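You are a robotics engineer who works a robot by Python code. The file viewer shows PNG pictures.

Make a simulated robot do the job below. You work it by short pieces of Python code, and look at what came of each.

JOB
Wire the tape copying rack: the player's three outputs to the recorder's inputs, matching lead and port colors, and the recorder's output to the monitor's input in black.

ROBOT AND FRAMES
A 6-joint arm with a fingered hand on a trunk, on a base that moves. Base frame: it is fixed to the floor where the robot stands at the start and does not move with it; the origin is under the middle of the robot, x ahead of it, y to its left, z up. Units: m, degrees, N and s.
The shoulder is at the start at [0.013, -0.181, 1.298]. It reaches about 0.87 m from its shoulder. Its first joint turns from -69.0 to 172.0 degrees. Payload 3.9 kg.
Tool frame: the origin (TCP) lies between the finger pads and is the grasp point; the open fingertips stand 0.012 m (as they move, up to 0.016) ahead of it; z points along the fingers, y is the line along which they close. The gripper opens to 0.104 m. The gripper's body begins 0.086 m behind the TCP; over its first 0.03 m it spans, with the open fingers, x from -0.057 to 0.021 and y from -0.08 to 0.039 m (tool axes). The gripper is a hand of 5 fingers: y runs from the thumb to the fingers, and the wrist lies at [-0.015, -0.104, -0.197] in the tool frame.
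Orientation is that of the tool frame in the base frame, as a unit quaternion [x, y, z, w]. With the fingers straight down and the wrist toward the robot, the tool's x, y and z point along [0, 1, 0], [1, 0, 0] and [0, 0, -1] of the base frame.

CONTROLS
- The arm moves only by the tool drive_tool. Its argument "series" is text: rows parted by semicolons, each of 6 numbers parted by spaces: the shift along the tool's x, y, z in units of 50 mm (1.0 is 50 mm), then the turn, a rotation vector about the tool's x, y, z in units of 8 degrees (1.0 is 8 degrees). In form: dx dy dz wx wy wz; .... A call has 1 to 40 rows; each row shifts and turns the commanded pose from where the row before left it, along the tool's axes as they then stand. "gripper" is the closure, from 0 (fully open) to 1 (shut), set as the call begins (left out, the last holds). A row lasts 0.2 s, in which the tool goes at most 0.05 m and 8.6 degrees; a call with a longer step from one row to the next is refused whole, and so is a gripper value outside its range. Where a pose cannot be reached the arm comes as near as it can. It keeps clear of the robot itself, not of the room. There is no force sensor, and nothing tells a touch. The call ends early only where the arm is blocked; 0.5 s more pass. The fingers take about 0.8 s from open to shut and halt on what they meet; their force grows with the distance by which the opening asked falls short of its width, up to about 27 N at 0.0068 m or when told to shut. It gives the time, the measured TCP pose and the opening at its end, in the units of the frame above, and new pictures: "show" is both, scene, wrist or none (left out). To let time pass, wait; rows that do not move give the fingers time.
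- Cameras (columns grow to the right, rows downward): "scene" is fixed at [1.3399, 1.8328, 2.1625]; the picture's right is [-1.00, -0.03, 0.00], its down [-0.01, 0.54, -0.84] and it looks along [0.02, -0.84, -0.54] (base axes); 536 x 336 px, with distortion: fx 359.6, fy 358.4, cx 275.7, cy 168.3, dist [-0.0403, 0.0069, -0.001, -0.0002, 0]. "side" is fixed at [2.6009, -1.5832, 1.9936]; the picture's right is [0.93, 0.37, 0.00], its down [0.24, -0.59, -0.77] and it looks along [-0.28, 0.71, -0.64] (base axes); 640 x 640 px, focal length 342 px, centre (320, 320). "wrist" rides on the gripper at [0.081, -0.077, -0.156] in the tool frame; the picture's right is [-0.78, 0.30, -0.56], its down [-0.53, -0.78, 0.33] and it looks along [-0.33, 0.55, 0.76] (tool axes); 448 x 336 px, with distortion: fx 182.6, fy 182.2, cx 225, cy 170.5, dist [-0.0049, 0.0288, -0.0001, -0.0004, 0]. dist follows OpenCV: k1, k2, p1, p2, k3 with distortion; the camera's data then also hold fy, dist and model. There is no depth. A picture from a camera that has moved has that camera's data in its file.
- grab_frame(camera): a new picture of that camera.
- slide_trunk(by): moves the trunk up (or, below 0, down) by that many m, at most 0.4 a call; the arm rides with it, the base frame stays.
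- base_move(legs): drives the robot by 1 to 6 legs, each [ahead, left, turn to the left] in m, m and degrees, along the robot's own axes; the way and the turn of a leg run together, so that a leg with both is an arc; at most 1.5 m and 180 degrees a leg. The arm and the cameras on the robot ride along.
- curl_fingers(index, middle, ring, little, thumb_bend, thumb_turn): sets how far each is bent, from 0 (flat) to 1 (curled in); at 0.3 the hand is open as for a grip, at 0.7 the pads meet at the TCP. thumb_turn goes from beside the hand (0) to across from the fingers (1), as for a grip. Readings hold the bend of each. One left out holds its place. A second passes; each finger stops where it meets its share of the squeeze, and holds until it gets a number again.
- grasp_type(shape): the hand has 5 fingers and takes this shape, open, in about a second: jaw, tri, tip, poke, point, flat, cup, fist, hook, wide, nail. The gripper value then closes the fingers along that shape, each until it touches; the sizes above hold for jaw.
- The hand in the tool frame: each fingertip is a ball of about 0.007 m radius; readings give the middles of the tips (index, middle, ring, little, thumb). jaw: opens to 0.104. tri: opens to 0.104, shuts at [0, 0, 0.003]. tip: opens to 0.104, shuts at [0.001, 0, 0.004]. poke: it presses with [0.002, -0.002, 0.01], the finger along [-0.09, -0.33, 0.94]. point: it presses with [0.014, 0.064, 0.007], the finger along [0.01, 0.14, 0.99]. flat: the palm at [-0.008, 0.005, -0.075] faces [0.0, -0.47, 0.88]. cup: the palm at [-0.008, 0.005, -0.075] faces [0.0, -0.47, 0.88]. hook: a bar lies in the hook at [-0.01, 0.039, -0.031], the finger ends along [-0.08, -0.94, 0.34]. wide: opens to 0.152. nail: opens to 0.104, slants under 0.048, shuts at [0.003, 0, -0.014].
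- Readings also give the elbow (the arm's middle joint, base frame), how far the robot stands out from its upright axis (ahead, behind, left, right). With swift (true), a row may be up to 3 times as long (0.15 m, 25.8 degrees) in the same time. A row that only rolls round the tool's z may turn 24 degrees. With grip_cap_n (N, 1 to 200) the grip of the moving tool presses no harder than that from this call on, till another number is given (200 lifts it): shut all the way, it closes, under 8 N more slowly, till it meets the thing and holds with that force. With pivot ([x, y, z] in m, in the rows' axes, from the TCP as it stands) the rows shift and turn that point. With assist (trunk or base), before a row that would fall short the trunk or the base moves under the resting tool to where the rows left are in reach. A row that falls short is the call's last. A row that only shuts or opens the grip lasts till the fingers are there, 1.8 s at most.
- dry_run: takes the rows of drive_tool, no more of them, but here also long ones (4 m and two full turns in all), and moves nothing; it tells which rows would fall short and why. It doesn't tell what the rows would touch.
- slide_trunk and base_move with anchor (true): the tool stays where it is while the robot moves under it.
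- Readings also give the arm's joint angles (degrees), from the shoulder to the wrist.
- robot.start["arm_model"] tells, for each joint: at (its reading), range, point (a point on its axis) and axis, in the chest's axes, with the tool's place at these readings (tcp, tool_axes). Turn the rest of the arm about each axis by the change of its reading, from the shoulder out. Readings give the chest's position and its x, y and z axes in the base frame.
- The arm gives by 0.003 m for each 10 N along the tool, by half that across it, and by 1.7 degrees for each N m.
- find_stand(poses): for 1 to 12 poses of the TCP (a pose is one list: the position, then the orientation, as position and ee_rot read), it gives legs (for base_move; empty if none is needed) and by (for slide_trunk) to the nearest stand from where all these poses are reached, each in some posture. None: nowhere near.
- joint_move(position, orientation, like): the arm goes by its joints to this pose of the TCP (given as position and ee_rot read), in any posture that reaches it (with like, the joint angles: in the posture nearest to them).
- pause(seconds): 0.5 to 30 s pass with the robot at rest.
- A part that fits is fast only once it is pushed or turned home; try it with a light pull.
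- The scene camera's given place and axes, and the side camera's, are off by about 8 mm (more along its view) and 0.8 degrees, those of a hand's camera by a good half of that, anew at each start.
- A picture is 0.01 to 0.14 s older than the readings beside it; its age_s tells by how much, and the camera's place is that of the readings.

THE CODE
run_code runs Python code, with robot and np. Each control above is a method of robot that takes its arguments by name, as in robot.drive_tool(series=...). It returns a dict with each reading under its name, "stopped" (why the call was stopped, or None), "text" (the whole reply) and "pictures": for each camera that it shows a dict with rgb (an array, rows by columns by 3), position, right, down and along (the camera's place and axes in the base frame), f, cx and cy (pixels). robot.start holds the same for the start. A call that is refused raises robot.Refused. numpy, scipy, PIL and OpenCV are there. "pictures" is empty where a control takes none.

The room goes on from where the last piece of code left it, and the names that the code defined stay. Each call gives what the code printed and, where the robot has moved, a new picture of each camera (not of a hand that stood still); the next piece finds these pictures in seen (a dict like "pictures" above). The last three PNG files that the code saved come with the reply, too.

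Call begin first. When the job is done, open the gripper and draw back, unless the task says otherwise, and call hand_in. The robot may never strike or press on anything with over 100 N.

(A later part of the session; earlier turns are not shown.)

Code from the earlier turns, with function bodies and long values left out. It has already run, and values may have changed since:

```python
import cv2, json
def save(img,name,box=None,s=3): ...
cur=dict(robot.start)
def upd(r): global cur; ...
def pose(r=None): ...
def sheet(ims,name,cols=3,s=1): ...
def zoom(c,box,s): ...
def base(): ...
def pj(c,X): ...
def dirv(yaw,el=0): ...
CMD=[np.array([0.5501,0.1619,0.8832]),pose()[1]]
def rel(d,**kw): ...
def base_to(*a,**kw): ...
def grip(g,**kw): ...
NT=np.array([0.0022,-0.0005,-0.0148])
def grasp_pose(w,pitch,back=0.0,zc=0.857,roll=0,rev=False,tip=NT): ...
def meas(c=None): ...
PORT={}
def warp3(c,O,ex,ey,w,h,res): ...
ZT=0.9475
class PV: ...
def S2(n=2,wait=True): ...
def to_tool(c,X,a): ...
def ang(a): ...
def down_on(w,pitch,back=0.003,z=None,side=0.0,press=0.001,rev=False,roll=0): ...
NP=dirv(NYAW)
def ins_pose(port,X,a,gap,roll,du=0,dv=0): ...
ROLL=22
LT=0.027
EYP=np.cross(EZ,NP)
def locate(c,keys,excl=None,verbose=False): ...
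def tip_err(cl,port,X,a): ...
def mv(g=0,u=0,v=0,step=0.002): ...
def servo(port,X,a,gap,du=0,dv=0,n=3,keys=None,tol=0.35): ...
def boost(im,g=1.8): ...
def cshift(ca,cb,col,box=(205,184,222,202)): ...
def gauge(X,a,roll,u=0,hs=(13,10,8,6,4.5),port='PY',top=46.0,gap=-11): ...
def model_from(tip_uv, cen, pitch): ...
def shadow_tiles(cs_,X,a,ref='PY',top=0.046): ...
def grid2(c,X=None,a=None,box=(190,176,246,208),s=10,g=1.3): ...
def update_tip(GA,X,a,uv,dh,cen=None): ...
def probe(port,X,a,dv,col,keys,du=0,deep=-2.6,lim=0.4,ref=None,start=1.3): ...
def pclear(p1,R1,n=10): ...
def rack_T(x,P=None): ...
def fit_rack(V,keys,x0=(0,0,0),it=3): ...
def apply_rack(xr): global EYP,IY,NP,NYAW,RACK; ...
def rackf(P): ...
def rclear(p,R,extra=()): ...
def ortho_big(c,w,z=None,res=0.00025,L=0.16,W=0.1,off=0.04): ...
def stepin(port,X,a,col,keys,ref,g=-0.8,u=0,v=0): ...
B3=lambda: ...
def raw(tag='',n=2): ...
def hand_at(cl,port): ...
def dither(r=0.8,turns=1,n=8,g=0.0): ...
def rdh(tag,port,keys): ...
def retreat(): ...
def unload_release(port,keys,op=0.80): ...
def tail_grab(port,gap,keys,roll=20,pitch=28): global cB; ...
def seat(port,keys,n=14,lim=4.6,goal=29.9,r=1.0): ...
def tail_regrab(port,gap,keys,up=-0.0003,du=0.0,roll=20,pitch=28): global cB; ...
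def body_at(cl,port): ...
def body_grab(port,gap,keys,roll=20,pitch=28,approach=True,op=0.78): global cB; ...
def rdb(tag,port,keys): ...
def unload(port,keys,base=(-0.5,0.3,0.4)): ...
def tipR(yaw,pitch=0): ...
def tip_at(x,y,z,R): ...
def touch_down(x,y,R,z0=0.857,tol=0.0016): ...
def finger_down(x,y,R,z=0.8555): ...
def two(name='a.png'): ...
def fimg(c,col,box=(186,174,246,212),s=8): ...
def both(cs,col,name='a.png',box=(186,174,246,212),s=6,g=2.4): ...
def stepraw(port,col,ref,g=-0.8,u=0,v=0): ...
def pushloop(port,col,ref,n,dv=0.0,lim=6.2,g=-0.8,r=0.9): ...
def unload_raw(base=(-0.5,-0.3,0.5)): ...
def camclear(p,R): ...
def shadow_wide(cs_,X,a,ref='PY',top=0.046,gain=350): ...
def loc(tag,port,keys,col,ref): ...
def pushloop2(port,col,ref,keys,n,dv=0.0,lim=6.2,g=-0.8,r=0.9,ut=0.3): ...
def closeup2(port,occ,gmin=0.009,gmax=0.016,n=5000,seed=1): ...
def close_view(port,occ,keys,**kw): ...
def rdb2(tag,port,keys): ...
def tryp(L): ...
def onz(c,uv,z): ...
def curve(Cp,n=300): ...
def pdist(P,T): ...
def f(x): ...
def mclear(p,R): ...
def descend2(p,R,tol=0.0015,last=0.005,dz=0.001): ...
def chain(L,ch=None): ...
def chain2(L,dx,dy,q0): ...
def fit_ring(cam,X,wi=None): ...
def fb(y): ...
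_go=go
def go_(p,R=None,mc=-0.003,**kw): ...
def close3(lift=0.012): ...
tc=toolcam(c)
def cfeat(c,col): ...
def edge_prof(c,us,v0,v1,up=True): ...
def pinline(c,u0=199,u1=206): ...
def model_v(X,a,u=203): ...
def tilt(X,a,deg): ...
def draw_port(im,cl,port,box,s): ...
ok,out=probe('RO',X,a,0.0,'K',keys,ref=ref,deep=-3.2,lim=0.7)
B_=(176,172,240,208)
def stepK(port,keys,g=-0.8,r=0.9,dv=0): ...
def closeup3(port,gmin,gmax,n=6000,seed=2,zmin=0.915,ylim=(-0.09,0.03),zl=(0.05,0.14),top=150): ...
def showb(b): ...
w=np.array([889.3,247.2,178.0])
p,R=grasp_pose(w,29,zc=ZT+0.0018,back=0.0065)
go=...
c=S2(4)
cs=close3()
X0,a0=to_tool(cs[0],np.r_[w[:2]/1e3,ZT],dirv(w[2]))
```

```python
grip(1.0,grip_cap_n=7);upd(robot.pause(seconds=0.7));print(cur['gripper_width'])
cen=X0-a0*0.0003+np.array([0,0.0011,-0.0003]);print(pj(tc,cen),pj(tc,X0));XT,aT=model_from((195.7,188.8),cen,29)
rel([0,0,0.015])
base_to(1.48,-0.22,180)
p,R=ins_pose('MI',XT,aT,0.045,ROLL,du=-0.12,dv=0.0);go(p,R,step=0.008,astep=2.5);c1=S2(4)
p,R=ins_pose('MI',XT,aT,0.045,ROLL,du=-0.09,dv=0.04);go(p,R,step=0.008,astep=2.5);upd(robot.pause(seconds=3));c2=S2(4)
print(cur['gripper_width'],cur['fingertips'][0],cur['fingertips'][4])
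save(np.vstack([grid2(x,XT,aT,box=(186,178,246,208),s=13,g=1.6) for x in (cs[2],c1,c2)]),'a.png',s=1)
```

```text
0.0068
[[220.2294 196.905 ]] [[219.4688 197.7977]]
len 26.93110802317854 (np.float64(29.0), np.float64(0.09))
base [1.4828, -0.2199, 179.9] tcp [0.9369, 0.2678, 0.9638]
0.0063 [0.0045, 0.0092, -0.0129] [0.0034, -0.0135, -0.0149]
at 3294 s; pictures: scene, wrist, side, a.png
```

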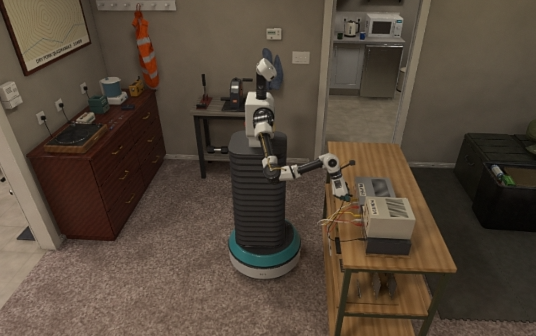

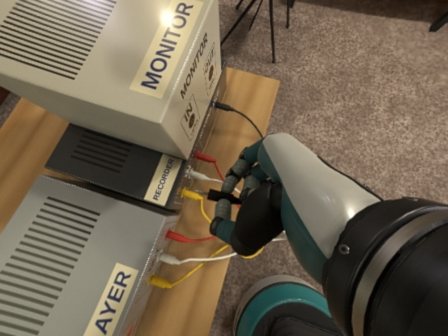

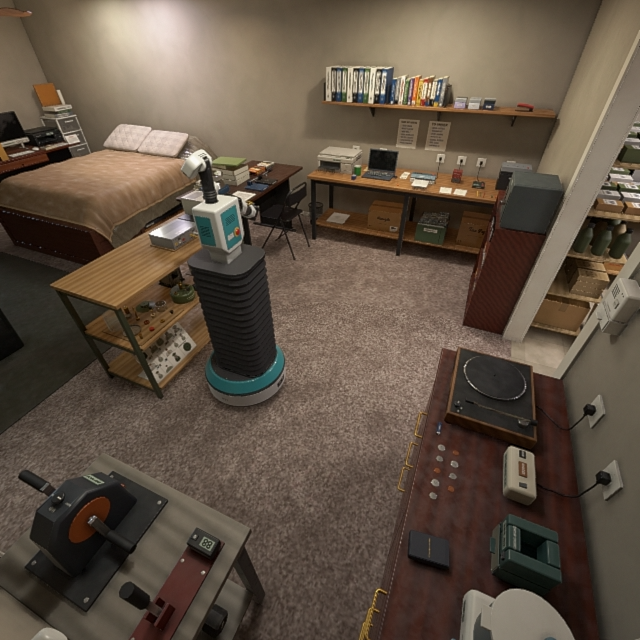

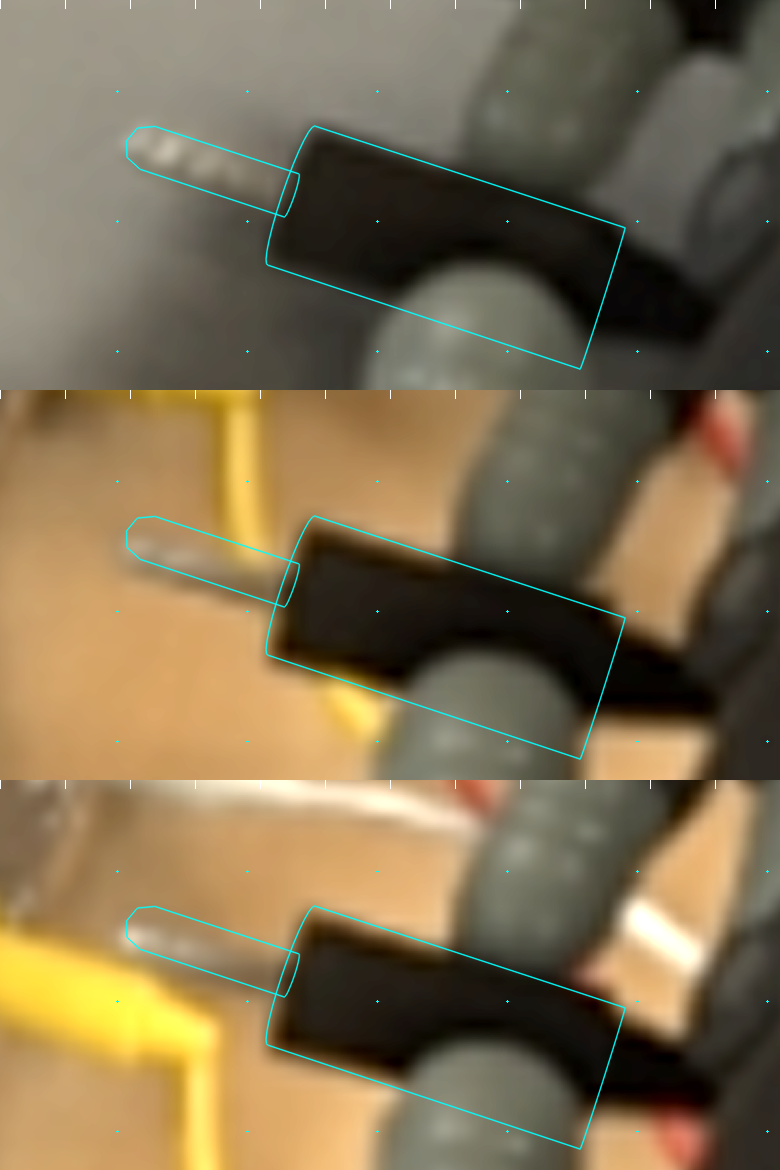

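```python
cen2=cen+np.array([0,-0.0002,0]);XT,aT=model_from((195.6,190.3),cen2,29)
base_to(1.47,-0.28,180)
p,R=ins_pose('PY',XT,aT,0.01,ROLL,dv=0.046+0.04);go(p,R,step=0.008,astep=2.5)
GA=gauge(XT,aT,ROLL,hs=(13,11,9,8,7,6),gap=-10);print(cur['gripper_width'],cur['fingertips'][0],cur['fingertips'][4])
tl=shadow_tiles(GA,XT,aT)
save(np.vstack([cv2.resize(np.hstack(tl),None,fx=1.5,fy=1.5,interpolation=cv2.INTER_CUBIC)[:,:1600],cv2.resize(np.hstack([grid2(GA[-1],XT,aT,box=(190,178,246,208),s=14,g=1.6),grid2(GA[-1],None,None,box=(190,178,246,208),s=14,g=1.3)]),(1600,428))]),'a.png',s=1)
```

```text
len 26.409548905461282 (np.float64(29.0), np.float64(-3.07))
base [1.4684, -0.2822, -180.0] tcp [0.9838, 0.264, 1.0214]
0.0063 [0.0045, 0.0092, -0.0129] [0.0034, -0.0135, -0.0149]
at 3307 s; pictures: scene, wrist, side, a.png
```

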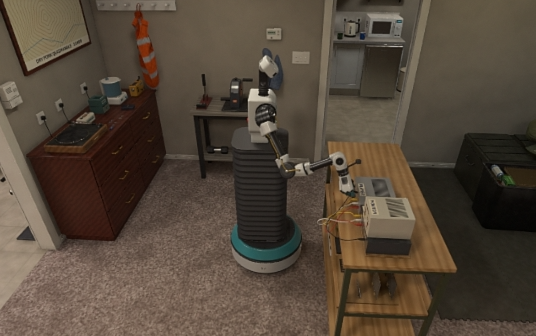

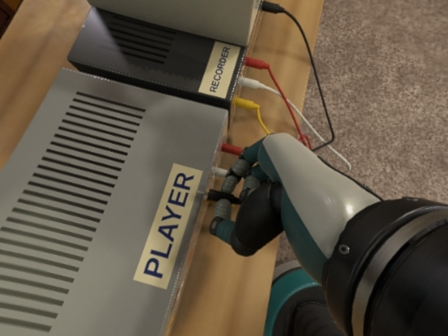

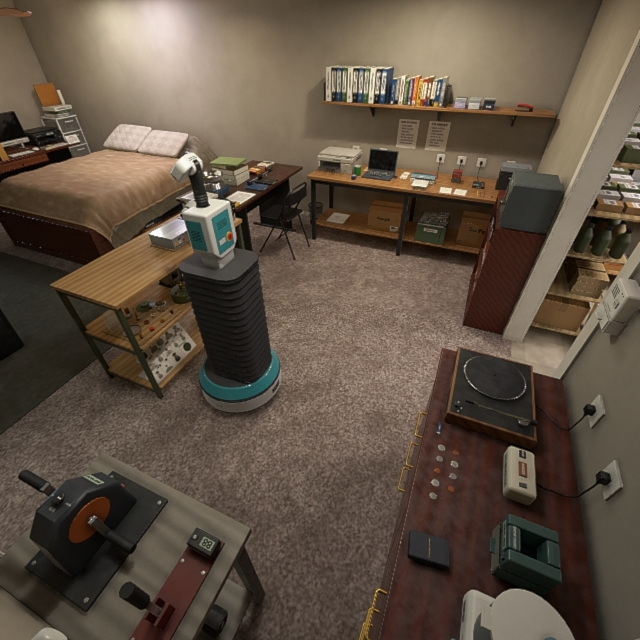

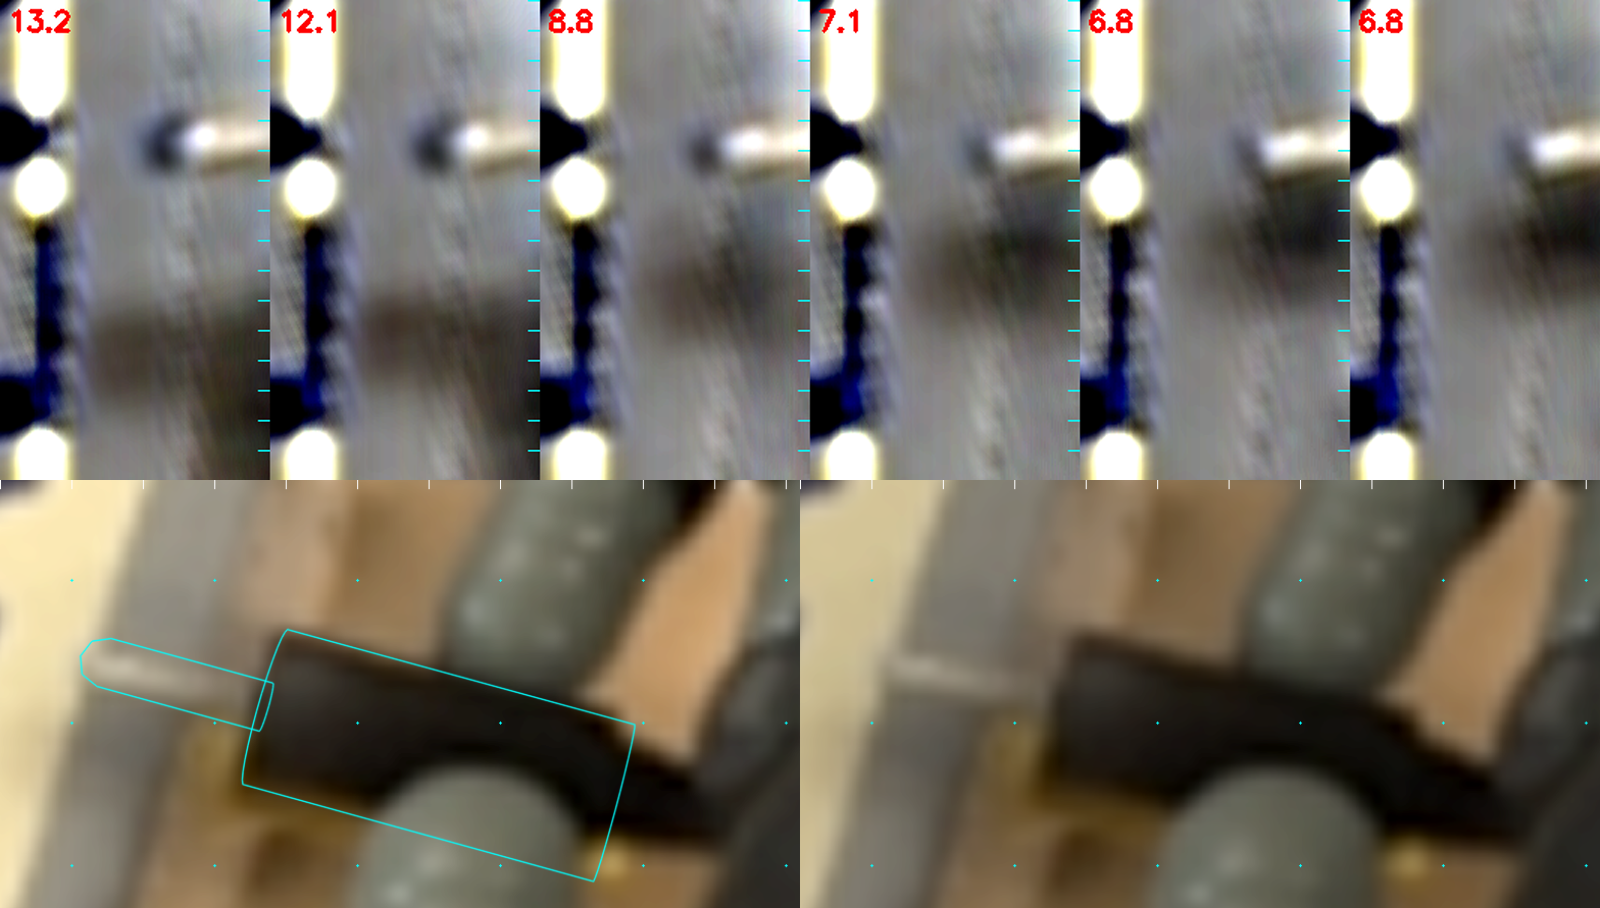

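```python
X,a=update_tip(GA,XT,aT,(195.7,190.55),0.05,cen2+np.array([0,0.0002,0]))
refg=GA[-1];Xg,ag=X.copy(),a.copy()
rel([0,0,0.014]);mv(35,0,15);mv(30,0,20)
base_to(1.50,-0.045,180);print(base(),pose()[0],cur['gripper_width'],cur['fingertips'][0])
p,R=ins_pose('MI',X,a,0.03,ROLL);chain([(p,R),ins_pose('MI',X,a,-0.018,ROLL)]);print(camclear(*ins_pose('MI',X,a,-0.018,ROLL)),mclear(*ins_pose('MI',X,a,-0.018,ROLL)))
go(p,R,step=0.008,astep=2.5);c2=S2(4)
p,R=ins_pose('MI',X,a,0.011,ROLL);go(p,R,step=0.004);c3=S2(4)
BOX=(202,183,221,200)
print(cshift(refg,c2,'K',BOX),cshift(refg,c3,'K',BOX),pinline(c2),pinline(c3),model_v(X,a))
save(np.vstack([grid2(x,X,a,box=(176,178,246,208),s=14,g=1.5) for x in (refg,c2,c3)]),'a.png',s=1)
```

```text
tip [29.1162 -2.8349  3.4139] len 26.240529879756803 (np.float64(29.09), np.float64(-4.0))
base [1.4966, -0.0512, -179.7] tcp [1.0233, 0.3971, 0.9872]
[   1.4966   -0.0512 -179.7   ] [1.0232 0.4002 0.985 ] 0.0063 [0.0045, 0.0092, -0.0129]
[0.983 0.411 0.981] (array([  23.,   35.,    0.,  100.,   15., -101.,  110.]), np.float64(0.088)) 13.45 0.044
[0.935 0.413 0.981] (array([ 33.,  28.,   0.,  86.,   8., -97., 103.]), np.float64(0.107)) 14.38 -0.002
(np.float64(0.10227781054628014), array([0.0129, 0.2267, 1.1817])) (np.float64(-0.0021), array([ 0.024, -0.039, -0.03 ]))
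[0.04 0.22] [0.04 0.22] (np.float64(192.2257601049235), np.float64(0.23642902869522775)) (np.float64(192.27708965355953), np.float64(0.23248484578124923)) 192.44169062348146
at 3324 s; pictures: scene, wrist, side, a.png
```

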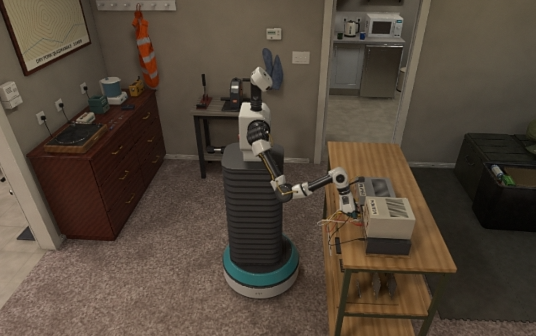

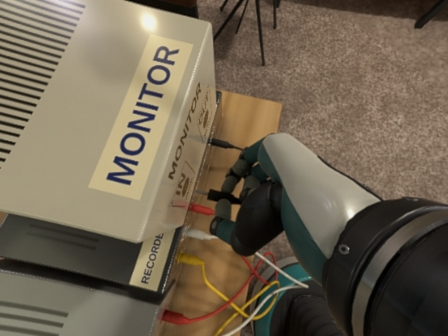

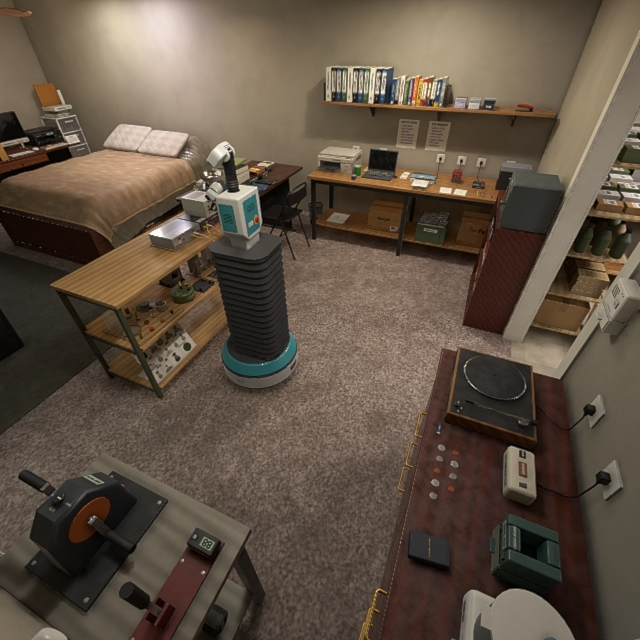

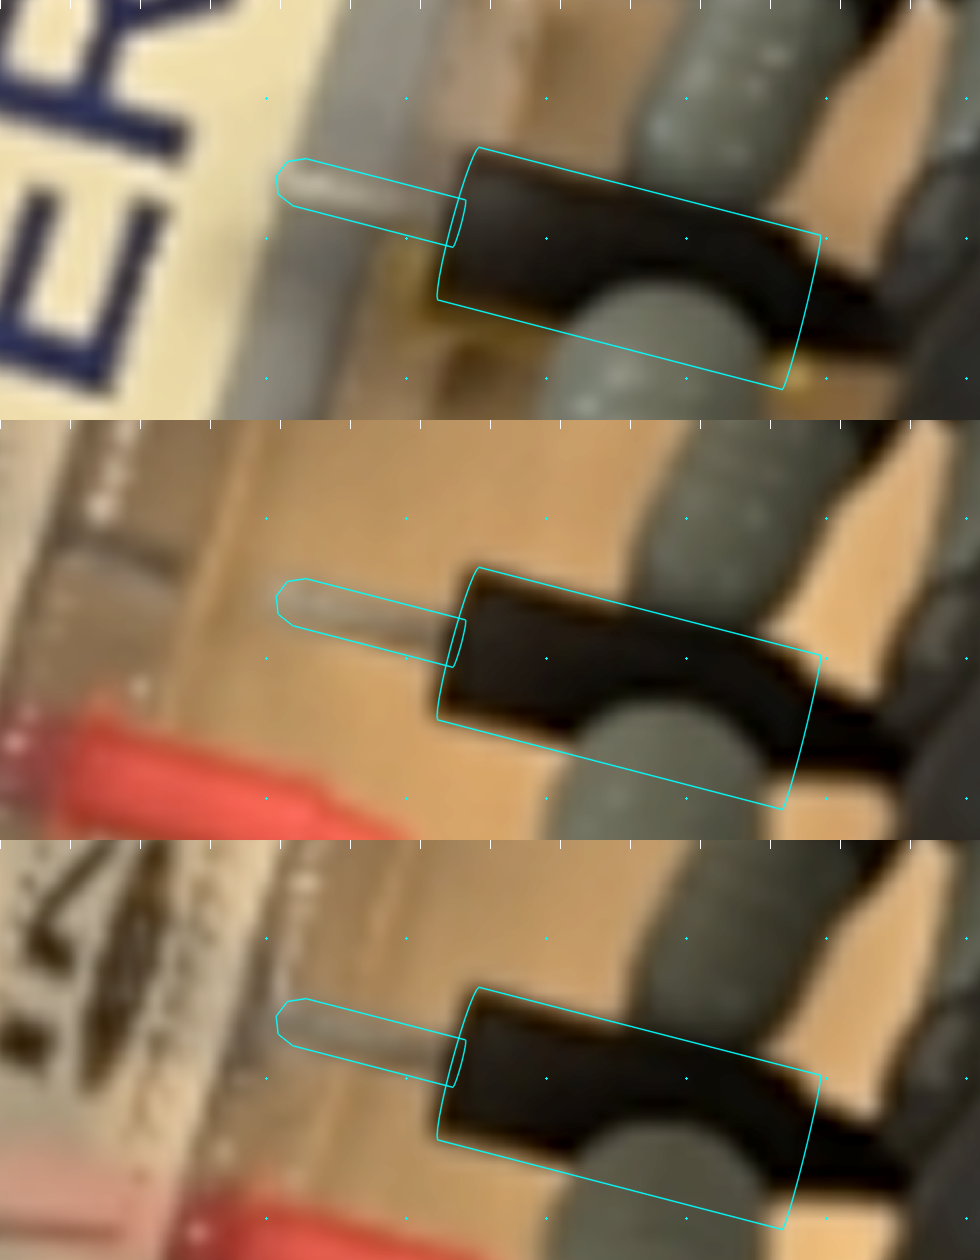

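```python
keys=['MI','MO']
for x in (c2,c3): locate(x,keys,verbose=True)
cl=servo('MI',X,a,5,keys=keys);ref=cl;locate(S2(3),keys,verbose=True)
B2=np.array((170,172,240,212))
save(np.vstack([draw_port(grid2(cl,X,a,box=tuple(B2),s=12,g=1.5),cl,'MI',B2,12),grid2(cl,None,None,box=tuple(B2),s=12,g=1.6)]),'a.png',s=1)
```

```text
corr [ 0.54  0.23  0.19  0.23 -0.42 -0.91] {'MI': [-0.07, 0.01], 'MO': [0.14, -0.02]}
corr [ 0.49  0.07  0.07 -0.03 -0.45 -1.32] {'MI': [-0.13, -0.01], 'MO': [0.3, 0.01]}
tip gap,u,v [12.33 -1.54  1.96]
tip gap,u,v [ 4.16  0.98 -1.62]
tip gap,u,v [ 4.53 -0.62  0.58]
tip gap,u,v [ 4.5  -0.42  0.35]
corr [ 1.28  0.27 -0.02  0.2  -0.71 -0.94] {'MI': [-0.06, -0.02], 'MO': [0.13, 0.02]}
at 3329 s; pictures: scene, wrist, side, a.png
```

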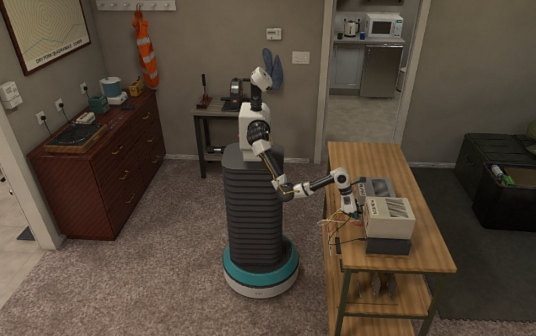

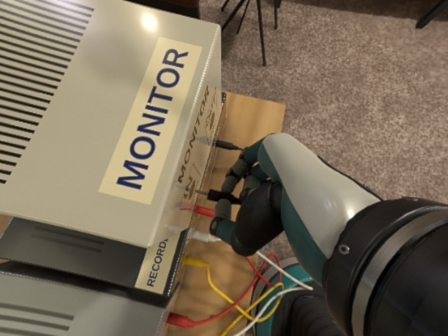

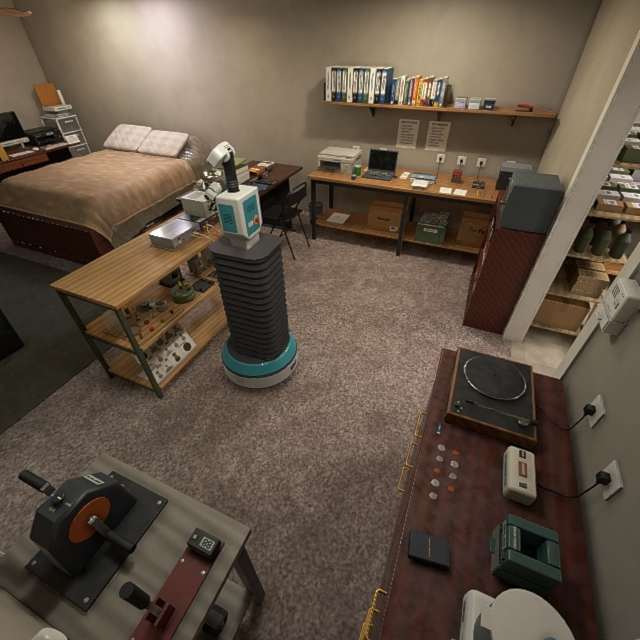

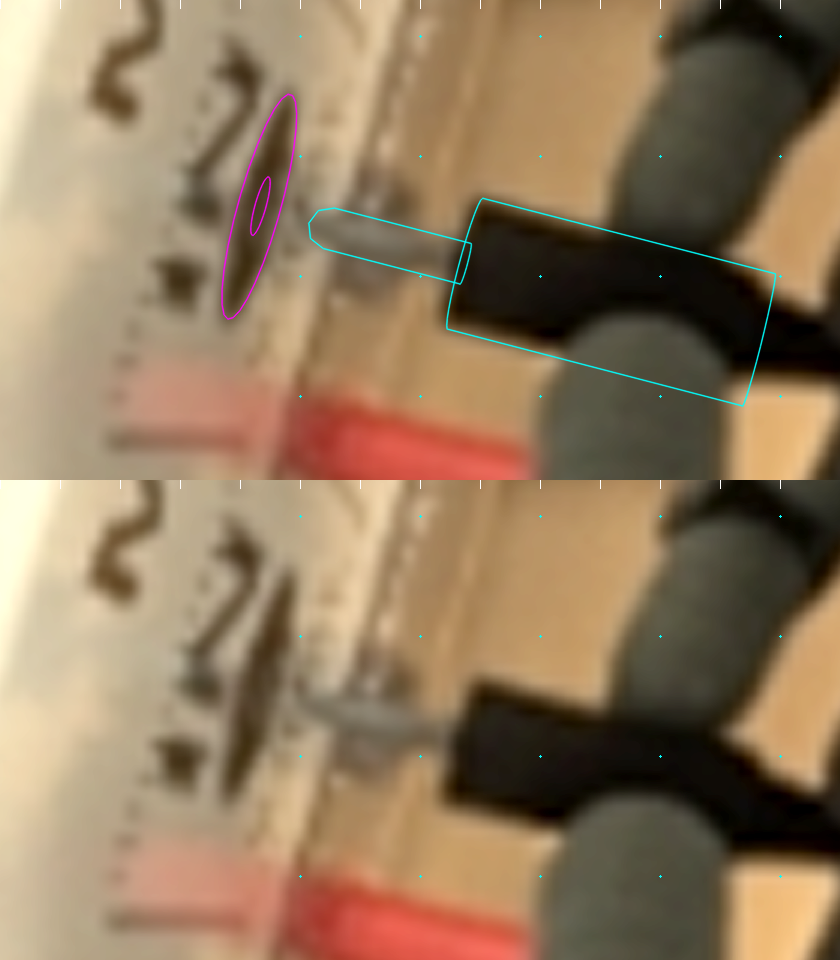

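```python
apply_rack([-0.8,-0.15,0.0])
ok,out=probe('MI',X,a,0.0,'K',keys,ref=ref,deep=-3.2,lim=0.8);print(ok)
save(np.vstack([draw_port(grid2(x,X,a,box=B_,s=12,g=1.6),x,'MI',np.array(B_),12) for x in (out[0],out[-1])]+[grid2(out[-1],None,None,box=B_,s=12,g=1.8)]),'a.png',s=1)
```

```text
Traceback (most recent call last):
  File "code298", line 1, in <module>
    apply_rack([-0.8,-0.15,0.0])
    ~~~~~~~~~~^^^^^^^^^^^^^^^^^^
  File "code117", line 3, in apply_rack
    Pn=rack_T(xr)
  File "code116", line 4, in rack_T
    return {k:o+Rz@(v-o)+np.r_[x[:2]/1e3,0] for k,v in P.items()}
                               ~~~~~^~~~
TypeError: unsupported operand type(s) for /: 'list' and 'float'
at 3329 s; pictures: none, as the robot has not moved
```

```python
apply_rack(np.array([-0.8,-0.15,0.0]))
ok,out=probe('MI',X,a,0.0,'K',keys,ref=ref,deep=-3.2,lim=0.8);print(ok)
save(np.vstack([draw_port(grid2(x,X,a,box=B_,s=12,g=1.6),x,'MI',np.array(B_),12) for x in (out[0],out[-1])]+[grid2(out[-1],None,None,box=B_,s=12,g=1.8)]),'a.png',s=1)
```

```text
-2.7595727945411346 {'PY': [0.9137, 0.1785, 0.896], 'PW': [0.9156, 0.2144, 0.896], 'PR': [0.9173, 0.2502, 0.8962], 'RY': [0.9207, 0.3241, 0.8958], 'RW': [0.9226, 0.3602, 0.896], 'RR': [0.9245, 0.3959, 0.8963], 'MI': [0.925, 0.4169, 0.992], 'MO': [0.9291, 0.4968, 0.9922], 'RO': [0.9295, 0.5068, 0.8961], 'IY': [0.9066, 0.0308, 0.896], 'IW': [0.9083, 0.0664, 0.896], 'IR': [0.91, 0.1025, 0.896]}
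  pre  [2.19 0.26 0.5 ] plug [-0.05 -0.01] thumb [0. 0.]
  pre  [1.12 0.28 0.3 ] plug [0. 0.] thumb [0. 0.]
  hand [-0.01  0.14 -0.2 ] plug [-0.05 -0.01] thumb [-0.05  0.  ]
  hand [ 0.02  0.17 -0.32] plug [-0.05 -0.01] thumb [-0.05  0.  ]
  hand [-1.02  0.05  0.17] plug [-0.19 -0.06] thumb [-0.05  0.  ]
  hand [-1.76  0.53 -0.42] plug [-0.04 -0.22] thumb [0.   0.05]
  hand [-2.32  0.4   0.03] plug [ 0.06 -0.19] thumb [0.1  0.05]
  hand [-2.68 -0.29  0.27] plug [0.29 0.08] thumb [0.15 0.05]
  hand [-3.24 -0.2   0.38] plug [0.64 0.13] thumb [0.15 0.15]
True
at 3338 s; pictures: scene, wrist, side, a.png
```

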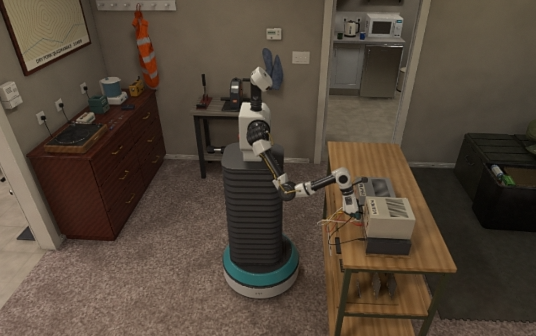

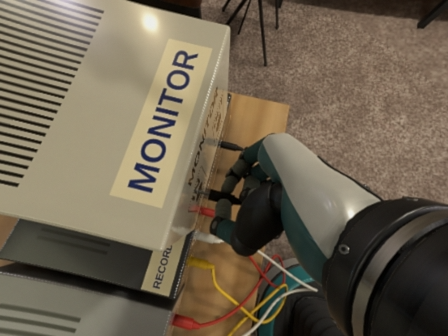

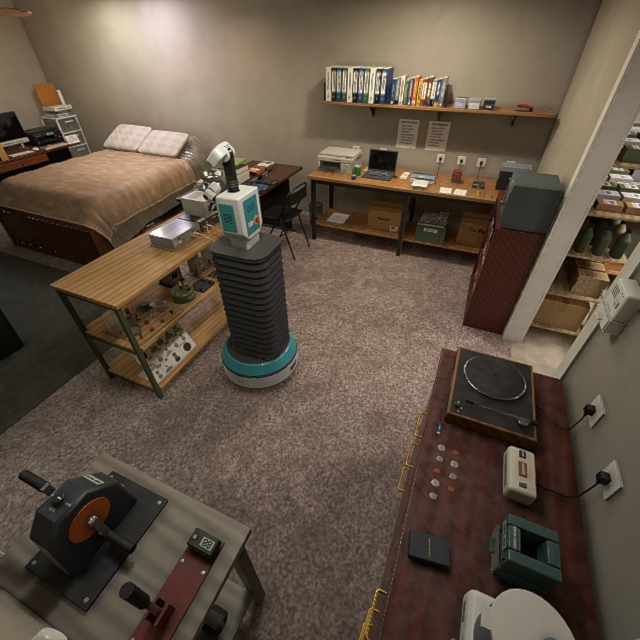

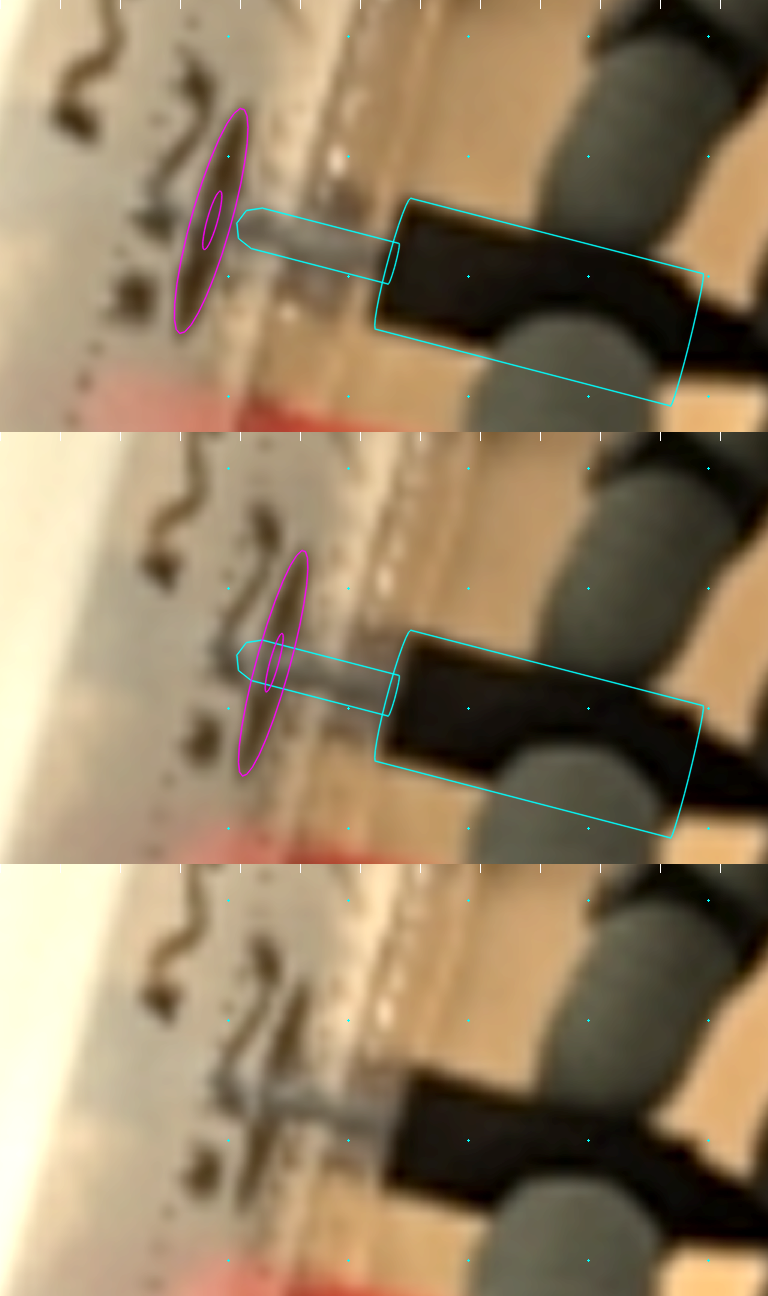

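```python
O=[out[-1]]
for i in range(2): O.append(stepK('MI',keys)[0])
save(np.vstack([draw_port(grid2(x,None,None,box=B_,s=12,g=1.8),x,'MI',np.array(B_),12) for x in O]),'a.png',s=1)
```

```text
hand [-5.  -0.5 -0.6] raw [-5.1 -0.4 -1.4] cmd-raw [0.5 0.8 0.5] plug [ 2.19 -0.19] thumb [-0.55  0.75] 0.0064 cam 0.1031
  hand [-5.6 -0.6 -1.6] raw [-5.6 -0.3 -1.7] cmd-raw [0.2 0.7 0.8] plug [ 2.7  -0.15] thumb [-0.5  0.9] 0.005 cam 0.1027
at 3346 s; pictures: scene, wrist, side, a.png
```

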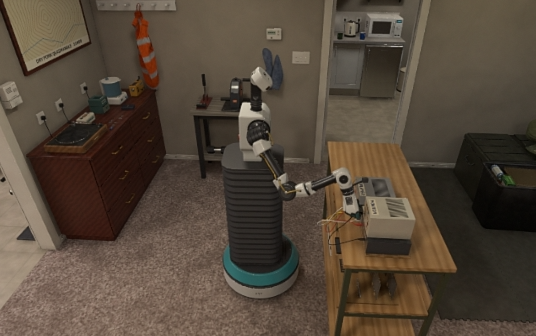

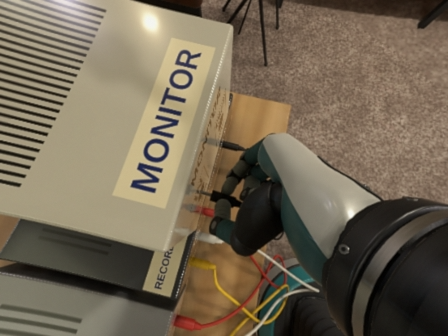

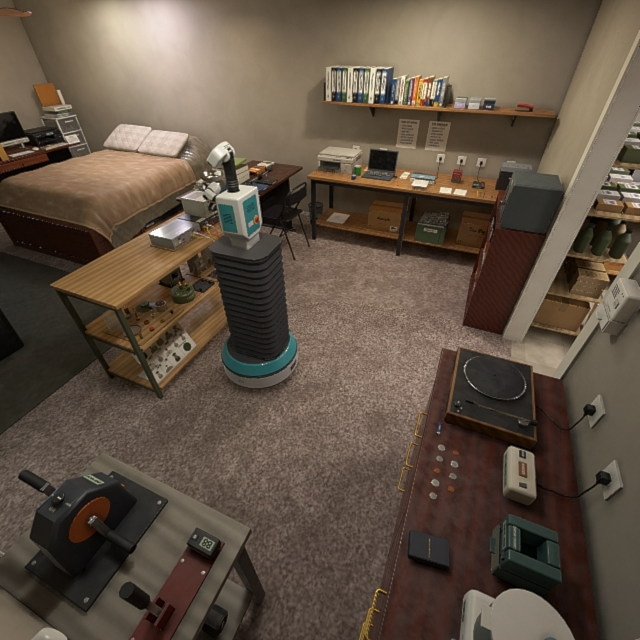

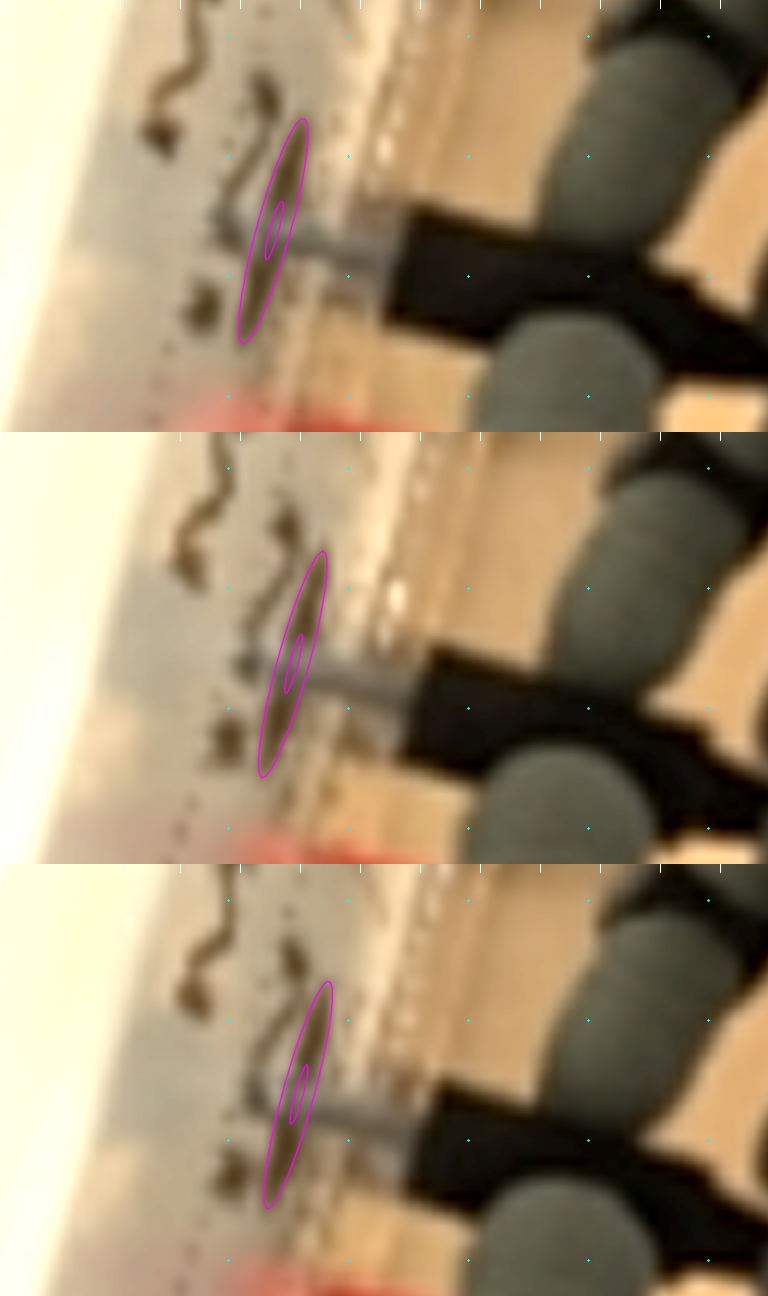

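```python
mv(0,0.3,1.2);O=[stepK('MI',keys,g=0.0)[0]]
def pinrel(cl,port):
    # the pin's offset from the port's axis, read 3.5 mm before the disc, in mm
    O_=PORT[port]+NP*0.0035;im=warp3(cl,O_,NP,EYP,0.004,0.016,0.0001).astype(float);f=im[:,:,2]/(im.sum(2)+10);pr=f.mean(1);n=len(pr);ys=(n/2-np.arange(n))*0.1
    pr=pr-np.polyval(np.polyfit(np.r_[ys[:25],ys[-25:]],np.r_[pr[:25],pr[-25:]],1),ys);w_=np.clip(pr-0.4*pr.max(),0,None);return round((ys*w_).sum()/w_.sum(),2)
print('pin',pinrel(O[0],'MI'))
for du in (1.5,-3.0,1.5):
    mv(0,du,0);cl=locate(S2(3),keys);O.append(cl);print(tip_err(cl,'MI',X,a).round(1),'pin',pinrel(cl,'MI'),'plug',cshift(ref,cl,'K',BOX).round(2))
sheet([draw_port(grid2(x,None,None,box=B_,s=11,g=1.8),x,'MI',np.array(B_),11) for x in O],'a.png',2)
```

```text
hand [-6.1  0.2  1.6] raw [-6.3  1.1  0.5] cmd-raw [ 0.9 -0.4 -0.3] plug [ 3.74 -0.68] thumb [0.2 1.4] 0.005 cam 0.1047
pin 1.44
[-6.4  1.1  0.5] pin 0.64 plug [ 3.81 -0.92]
[-5.8 -1.4  2.4] pin 0.98 plug [ 3.68 -0.12]
[-5.9 -0.5  2.9] pin 1.37 plug [ 3.86 -0.75]
at 3355 s; pictures: scene, wrist, side, a.png
```

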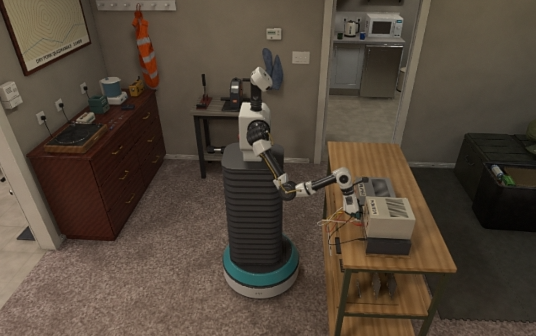

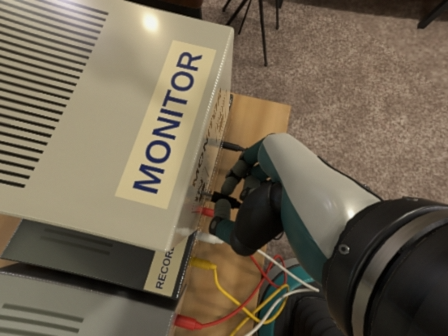

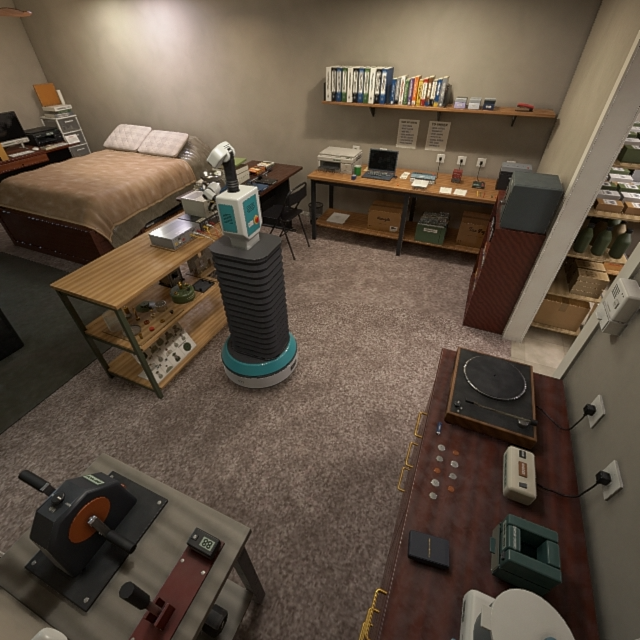

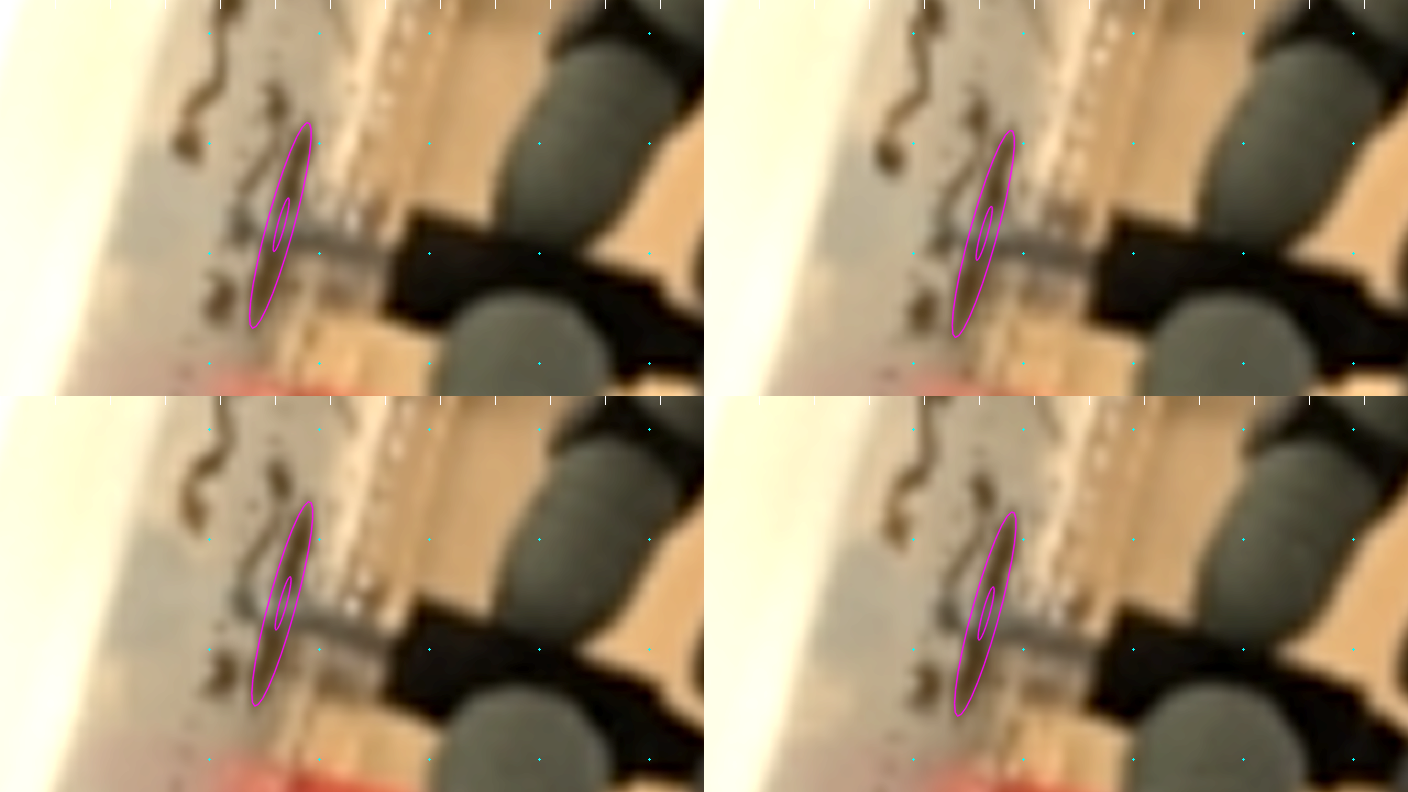

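```python
keys=['MI']
def vis(cl,port):
    # distance of the body's front face from the disc plane, from the picture
    O_=PORT[port]+NP*0.010;im=warp3(cl,O_,NP,EYP,0.030,0.016,0.0001).astype(float).mean(2);n=im.shape[0];pr=(im[n//2-42:n//2-28].mean(0)+im[n//2+25:n//2+39].mean(0))/2;xs=(np.arange(len(pr))-len(pr)/2)*0.1+10
    dk=np.percentile(pr,8);i=np.where((pr<dk+14)&(xs>0.5))[0];i=[j for j in i if (pr[j:j+30]<dk+14).all()][0];br=pr[max(i-22,0)];j=i
    while j>0 and pr[j]<(dk+br)/2:j-=1
    return round(xs[j],1)
print([vis(x,'MI') for x in (out[0],out[4],out[-1],O[0],O[-1])])
grip(1.0,grip_cap_n=12);upd(robot.pause(seconds=0.6));c=locate(S2(3),keys);print(vis(c,'MI'),cur['gripper_width'],cur['fingertips'][0],cur['fingertips'][4]);O=[c]
for i in range(3):
    O.append(stepK('MI',keys)[0]);print('    pin showing',vis(O[-1],'MI'))
sheet([draw_port(grid2(x,None,None,box=B_,s=11,g=1.8),x,'MI',np.array(B_),11) for x in O],'a.png',2)
```

```text
[np.float64(15.2), np.float64(11.9), np.float64(10.7), np.float64(11.3), np.float64(11.6)]
11.2 0.0042 [0.0039, 0.0081, -0.0121] [0.0034, -0.0134, -0.0148]
  hand [-7.6  0.1  0.5] raw [-7.2 -0.3  0.5] cmd-raw [ 1.1  1.  -0.2] plug [ 4.36 -0.66] thumb [-0.1  1.6] 0.0039 cam 0.1045
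    pin showing 10.9
  hand [-8.3  0.3  0.1] raw [-7.5 -0.2  0. ] cmd-raw [0.6 1.  0.2] plug [3.9  0.93] thumb [-0.4  1.1] 0.0035 cam 0.104
    pin showing 10.7
  hand [-9.   0.2 -0.6] raw [-8.7  1.2 -0.6] cmd-raw [ 1.  -0.4  1. ] plug [3.84 1.12] thumb [-0.05  1.2 ] 0.0038 cam 0.1031
    pin showing 10.4
at 3369 s; pictures: scene, wrist, side, a.png
```

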